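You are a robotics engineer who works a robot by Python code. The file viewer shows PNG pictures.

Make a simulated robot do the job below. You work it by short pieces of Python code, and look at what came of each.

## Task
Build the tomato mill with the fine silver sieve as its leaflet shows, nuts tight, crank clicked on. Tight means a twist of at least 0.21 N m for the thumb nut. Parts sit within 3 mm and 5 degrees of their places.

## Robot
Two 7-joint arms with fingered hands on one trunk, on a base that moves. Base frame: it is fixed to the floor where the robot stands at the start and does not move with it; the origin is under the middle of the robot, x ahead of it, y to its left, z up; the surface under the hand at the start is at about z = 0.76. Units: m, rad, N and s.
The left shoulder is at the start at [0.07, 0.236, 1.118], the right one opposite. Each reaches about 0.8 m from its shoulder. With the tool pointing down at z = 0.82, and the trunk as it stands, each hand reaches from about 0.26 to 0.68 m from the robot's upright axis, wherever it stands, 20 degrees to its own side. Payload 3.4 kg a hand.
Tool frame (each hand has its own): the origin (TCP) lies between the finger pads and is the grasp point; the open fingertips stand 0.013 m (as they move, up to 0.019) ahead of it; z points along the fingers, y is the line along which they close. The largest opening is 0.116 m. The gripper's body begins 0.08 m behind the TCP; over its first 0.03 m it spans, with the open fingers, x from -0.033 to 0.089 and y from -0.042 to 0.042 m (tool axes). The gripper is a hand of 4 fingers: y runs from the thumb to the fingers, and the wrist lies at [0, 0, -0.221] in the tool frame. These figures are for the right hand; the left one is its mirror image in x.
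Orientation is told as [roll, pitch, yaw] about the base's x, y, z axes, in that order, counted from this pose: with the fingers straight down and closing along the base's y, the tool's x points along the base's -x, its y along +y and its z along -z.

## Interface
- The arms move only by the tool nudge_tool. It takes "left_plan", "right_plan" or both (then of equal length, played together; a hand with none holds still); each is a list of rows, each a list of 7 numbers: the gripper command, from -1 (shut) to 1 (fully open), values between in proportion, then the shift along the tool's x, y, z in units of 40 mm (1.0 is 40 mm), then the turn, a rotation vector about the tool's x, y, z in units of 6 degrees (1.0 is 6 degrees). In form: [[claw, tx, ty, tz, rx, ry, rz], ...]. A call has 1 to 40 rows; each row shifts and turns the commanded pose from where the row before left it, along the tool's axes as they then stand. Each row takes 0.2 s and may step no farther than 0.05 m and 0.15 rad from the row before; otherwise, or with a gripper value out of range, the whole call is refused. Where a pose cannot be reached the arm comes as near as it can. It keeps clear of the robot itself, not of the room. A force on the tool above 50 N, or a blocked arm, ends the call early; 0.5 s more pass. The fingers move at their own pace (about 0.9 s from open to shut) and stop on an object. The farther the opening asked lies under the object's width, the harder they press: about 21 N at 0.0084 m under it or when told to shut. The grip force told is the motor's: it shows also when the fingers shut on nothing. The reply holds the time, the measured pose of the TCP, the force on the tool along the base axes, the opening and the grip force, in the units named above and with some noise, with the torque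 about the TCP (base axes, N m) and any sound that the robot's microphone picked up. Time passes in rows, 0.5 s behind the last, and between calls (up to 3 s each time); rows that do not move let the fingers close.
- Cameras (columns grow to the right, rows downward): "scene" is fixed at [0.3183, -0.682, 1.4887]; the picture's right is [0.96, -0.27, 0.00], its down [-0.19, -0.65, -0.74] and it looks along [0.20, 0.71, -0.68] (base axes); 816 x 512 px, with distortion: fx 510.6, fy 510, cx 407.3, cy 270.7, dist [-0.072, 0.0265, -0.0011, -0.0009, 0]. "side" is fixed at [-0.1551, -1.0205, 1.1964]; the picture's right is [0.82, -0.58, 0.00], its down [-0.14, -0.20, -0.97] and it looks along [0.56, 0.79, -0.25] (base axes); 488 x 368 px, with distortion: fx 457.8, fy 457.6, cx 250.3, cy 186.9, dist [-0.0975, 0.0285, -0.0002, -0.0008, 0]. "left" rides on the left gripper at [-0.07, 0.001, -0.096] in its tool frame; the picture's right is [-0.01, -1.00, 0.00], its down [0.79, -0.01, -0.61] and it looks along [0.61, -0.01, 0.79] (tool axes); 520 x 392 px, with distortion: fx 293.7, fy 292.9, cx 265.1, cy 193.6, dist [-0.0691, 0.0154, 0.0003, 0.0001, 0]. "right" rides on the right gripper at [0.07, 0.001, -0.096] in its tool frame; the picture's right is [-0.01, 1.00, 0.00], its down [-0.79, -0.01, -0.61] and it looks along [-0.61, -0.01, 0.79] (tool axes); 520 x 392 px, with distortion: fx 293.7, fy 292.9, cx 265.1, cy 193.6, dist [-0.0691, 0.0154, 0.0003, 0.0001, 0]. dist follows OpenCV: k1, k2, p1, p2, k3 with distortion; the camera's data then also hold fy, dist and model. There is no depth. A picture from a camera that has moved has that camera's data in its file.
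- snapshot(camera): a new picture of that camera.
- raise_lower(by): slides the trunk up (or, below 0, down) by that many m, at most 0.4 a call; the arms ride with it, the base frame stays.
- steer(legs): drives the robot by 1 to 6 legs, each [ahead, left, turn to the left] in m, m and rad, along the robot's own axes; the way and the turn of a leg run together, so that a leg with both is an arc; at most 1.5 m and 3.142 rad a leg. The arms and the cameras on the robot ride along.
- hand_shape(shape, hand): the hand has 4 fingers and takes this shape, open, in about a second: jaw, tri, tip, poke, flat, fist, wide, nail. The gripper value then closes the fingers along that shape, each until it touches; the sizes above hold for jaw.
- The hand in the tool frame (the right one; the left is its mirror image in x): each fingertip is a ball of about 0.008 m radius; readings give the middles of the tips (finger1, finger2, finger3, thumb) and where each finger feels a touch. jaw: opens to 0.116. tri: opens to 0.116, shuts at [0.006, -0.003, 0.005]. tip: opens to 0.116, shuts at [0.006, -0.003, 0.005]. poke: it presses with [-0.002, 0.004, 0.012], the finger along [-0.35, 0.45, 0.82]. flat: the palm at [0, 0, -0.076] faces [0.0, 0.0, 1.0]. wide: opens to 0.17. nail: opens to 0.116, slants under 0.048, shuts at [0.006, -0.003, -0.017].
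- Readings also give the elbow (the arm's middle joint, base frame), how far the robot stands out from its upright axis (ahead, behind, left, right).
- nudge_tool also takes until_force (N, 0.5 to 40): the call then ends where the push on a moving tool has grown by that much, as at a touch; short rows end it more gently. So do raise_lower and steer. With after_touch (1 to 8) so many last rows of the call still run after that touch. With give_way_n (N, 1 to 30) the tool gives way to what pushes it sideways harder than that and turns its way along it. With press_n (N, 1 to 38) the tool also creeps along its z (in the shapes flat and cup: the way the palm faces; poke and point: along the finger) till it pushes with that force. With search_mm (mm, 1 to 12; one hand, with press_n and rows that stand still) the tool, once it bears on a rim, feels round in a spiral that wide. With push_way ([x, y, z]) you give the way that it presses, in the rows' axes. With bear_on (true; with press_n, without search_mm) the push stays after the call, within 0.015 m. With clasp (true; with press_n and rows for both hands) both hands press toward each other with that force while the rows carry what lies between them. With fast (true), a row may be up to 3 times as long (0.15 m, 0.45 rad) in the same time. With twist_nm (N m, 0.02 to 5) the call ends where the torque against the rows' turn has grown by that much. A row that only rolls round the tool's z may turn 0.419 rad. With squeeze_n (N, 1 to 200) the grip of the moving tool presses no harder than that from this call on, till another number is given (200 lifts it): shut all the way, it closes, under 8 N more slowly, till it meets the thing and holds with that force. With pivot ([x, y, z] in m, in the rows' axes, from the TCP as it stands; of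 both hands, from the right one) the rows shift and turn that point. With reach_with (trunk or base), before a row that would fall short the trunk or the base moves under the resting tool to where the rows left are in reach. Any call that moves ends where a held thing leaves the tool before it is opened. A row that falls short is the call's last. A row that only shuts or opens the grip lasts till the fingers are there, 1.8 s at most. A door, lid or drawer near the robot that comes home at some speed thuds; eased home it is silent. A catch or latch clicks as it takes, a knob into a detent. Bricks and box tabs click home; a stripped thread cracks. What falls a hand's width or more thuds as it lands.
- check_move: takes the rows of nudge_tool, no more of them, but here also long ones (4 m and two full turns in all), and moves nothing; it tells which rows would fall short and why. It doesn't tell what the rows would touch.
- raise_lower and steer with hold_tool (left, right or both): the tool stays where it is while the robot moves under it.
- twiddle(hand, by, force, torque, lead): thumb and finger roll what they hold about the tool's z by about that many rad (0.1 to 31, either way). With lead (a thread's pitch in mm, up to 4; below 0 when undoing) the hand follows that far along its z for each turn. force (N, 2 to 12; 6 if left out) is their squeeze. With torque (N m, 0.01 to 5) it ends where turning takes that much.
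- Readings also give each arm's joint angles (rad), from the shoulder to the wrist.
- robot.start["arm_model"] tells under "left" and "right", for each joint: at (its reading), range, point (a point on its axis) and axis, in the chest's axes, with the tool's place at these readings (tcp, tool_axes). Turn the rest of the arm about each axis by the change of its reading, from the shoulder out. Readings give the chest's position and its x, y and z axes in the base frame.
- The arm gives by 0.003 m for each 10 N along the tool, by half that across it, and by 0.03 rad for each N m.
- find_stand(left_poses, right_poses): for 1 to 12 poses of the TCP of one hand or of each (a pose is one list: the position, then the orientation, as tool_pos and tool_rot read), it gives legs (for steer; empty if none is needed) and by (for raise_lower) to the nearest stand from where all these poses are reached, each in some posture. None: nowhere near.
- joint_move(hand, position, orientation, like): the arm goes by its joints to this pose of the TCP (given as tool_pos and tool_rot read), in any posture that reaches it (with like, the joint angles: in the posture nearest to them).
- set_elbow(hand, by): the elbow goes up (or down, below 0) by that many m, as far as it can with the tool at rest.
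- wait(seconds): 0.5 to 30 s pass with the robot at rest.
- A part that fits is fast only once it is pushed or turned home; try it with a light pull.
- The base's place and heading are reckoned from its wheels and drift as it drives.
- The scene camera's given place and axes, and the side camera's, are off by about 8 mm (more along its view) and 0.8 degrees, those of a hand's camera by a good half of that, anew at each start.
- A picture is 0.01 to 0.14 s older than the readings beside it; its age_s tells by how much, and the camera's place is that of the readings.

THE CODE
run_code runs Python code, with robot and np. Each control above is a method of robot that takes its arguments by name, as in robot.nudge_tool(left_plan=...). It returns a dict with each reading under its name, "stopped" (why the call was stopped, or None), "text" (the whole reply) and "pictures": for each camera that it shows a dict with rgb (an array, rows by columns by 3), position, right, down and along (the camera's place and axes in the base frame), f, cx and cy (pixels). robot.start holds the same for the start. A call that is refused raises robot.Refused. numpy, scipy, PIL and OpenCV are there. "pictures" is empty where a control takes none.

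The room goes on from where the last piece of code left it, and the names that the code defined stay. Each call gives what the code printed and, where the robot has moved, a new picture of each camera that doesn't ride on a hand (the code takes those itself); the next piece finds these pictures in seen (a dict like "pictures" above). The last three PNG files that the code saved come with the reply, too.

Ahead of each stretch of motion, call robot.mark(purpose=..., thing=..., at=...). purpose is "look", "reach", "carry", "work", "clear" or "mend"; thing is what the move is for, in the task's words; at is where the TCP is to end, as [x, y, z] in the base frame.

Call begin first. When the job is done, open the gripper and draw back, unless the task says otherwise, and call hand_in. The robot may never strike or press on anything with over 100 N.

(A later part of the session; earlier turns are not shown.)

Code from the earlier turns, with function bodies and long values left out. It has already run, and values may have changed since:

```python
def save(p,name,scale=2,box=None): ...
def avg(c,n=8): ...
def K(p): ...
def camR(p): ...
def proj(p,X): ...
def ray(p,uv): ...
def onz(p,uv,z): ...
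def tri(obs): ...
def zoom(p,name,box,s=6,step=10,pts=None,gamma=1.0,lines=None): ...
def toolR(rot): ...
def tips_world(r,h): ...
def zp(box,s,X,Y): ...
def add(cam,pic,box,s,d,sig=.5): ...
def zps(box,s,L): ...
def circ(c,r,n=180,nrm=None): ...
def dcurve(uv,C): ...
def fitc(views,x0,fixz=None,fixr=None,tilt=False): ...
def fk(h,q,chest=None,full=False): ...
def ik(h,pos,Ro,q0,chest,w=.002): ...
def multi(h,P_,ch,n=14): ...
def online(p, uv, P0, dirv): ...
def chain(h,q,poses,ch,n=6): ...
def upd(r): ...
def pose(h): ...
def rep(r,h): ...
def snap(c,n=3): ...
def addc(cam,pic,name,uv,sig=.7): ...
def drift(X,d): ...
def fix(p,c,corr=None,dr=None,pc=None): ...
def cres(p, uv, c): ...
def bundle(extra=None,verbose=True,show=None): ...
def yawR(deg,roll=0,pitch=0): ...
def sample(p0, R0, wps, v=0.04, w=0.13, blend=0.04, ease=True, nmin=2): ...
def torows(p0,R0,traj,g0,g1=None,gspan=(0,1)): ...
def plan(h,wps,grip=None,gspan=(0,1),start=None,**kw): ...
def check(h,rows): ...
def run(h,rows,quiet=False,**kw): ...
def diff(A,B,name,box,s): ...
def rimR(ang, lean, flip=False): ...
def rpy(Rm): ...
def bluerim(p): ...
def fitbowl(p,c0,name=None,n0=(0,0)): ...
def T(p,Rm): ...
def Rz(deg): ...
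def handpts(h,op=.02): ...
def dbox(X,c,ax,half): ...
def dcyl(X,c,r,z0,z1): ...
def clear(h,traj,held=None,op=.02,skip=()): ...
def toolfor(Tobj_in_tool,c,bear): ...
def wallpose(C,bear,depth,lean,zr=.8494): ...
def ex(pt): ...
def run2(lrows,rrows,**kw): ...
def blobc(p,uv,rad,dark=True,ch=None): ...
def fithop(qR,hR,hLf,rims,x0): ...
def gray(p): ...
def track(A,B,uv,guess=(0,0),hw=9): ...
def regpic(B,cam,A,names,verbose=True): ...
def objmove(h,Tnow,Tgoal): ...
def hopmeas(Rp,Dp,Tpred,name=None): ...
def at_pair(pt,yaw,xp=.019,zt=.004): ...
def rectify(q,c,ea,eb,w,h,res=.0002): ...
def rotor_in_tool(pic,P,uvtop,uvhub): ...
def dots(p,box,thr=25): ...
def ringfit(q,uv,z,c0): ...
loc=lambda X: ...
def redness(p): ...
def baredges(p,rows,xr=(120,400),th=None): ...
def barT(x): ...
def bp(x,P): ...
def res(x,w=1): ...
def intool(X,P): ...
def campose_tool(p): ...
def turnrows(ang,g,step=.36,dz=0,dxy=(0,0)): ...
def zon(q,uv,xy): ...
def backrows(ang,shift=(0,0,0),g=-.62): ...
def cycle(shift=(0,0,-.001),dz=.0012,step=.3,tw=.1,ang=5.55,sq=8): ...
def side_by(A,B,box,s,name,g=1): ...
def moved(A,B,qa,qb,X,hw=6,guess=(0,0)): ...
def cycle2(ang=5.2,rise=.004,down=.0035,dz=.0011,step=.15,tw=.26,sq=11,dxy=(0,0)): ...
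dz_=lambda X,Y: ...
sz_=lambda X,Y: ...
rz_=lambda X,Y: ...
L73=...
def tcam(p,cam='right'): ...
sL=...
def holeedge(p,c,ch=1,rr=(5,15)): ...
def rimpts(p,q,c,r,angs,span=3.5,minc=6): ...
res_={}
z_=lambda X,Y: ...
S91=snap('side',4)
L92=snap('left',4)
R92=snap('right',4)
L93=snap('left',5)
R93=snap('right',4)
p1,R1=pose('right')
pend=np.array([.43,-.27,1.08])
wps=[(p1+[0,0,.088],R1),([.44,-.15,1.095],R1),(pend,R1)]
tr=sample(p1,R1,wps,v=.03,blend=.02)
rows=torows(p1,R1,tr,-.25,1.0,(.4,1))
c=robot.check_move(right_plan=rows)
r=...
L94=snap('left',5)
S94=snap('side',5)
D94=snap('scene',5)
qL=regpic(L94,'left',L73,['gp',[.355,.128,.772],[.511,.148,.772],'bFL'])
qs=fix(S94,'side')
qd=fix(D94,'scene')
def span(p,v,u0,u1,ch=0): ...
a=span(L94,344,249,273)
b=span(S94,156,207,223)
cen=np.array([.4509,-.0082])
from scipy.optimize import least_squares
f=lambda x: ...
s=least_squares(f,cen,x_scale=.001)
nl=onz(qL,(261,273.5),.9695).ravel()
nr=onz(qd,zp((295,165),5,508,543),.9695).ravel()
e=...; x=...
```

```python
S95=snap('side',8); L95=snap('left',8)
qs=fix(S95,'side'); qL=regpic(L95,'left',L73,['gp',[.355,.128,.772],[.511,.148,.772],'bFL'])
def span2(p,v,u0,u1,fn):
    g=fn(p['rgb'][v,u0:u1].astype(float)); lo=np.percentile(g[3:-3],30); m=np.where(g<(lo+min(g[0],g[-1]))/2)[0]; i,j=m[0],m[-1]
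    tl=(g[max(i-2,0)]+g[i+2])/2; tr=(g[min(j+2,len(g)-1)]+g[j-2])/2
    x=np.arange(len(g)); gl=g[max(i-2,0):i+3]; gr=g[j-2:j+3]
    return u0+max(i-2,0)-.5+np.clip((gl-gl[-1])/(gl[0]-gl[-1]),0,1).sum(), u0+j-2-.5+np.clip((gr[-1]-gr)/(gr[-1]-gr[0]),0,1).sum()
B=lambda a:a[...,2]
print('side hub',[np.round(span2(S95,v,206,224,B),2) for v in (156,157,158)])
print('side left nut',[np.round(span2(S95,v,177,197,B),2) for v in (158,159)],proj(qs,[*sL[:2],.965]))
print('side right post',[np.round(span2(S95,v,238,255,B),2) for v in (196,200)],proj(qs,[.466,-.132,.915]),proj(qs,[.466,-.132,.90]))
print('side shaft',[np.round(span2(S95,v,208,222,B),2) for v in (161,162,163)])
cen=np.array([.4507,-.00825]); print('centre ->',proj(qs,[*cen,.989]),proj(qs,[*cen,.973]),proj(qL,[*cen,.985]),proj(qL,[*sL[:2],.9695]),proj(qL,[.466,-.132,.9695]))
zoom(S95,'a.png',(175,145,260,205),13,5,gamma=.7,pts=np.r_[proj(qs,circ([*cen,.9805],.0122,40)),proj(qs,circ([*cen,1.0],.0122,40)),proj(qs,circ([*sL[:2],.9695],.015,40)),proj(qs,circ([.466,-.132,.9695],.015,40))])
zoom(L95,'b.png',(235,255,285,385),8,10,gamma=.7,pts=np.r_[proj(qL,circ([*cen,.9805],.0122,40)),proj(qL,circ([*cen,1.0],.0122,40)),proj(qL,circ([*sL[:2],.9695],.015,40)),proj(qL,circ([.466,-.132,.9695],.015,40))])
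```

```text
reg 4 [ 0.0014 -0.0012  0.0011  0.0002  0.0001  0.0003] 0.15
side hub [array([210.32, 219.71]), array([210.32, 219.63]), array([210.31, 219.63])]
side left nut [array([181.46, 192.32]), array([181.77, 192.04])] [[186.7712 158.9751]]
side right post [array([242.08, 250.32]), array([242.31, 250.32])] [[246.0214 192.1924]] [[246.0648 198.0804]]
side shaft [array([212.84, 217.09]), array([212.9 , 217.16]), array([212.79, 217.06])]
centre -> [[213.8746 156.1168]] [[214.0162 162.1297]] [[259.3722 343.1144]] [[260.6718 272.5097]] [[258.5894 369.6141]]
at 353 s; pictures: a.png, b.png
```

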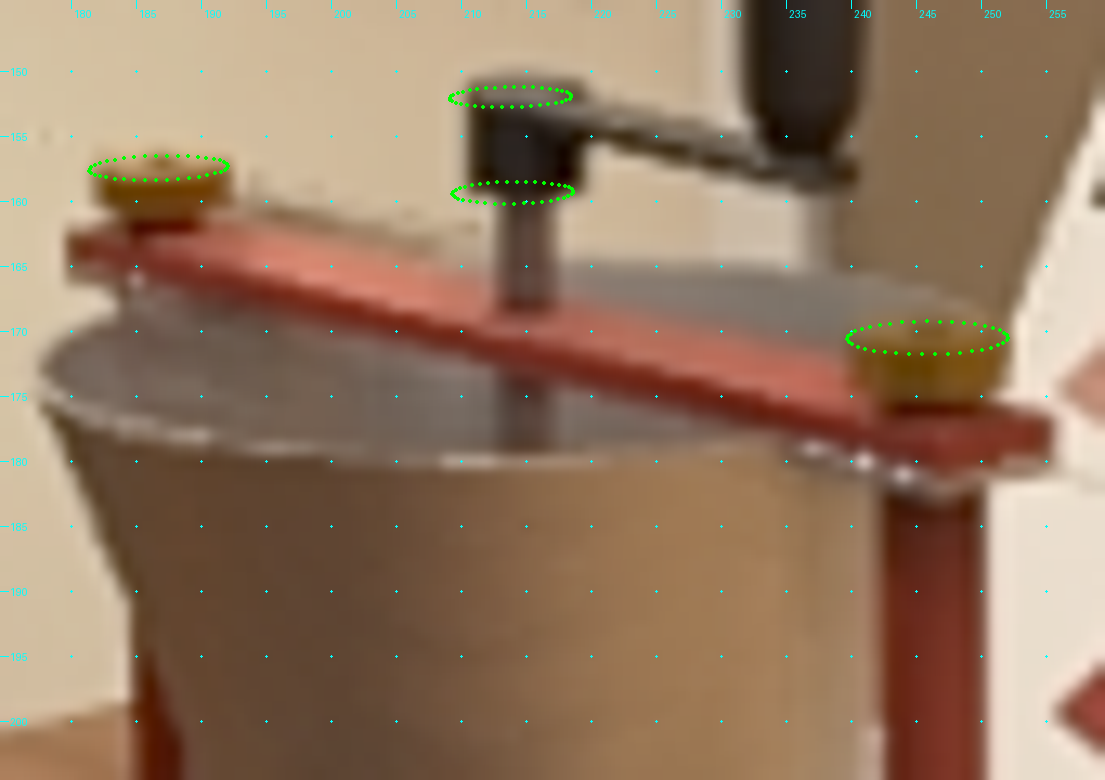

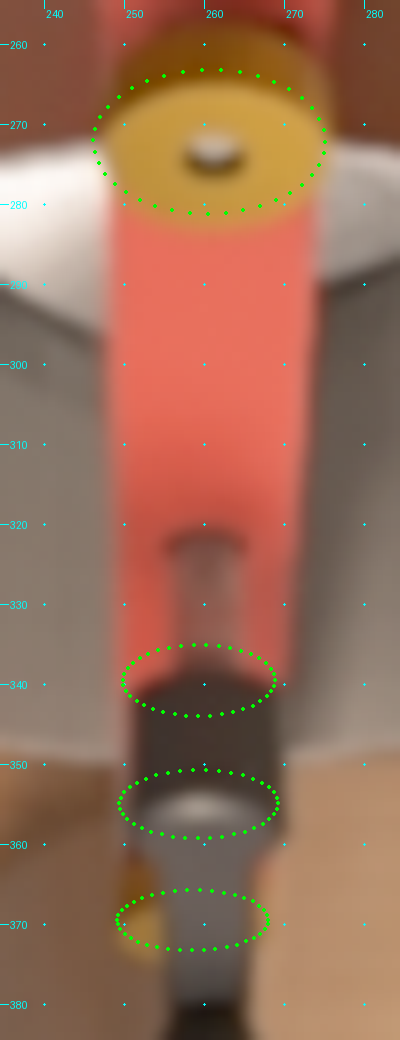

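Request:
hand_in()

```text
Handed in.
```

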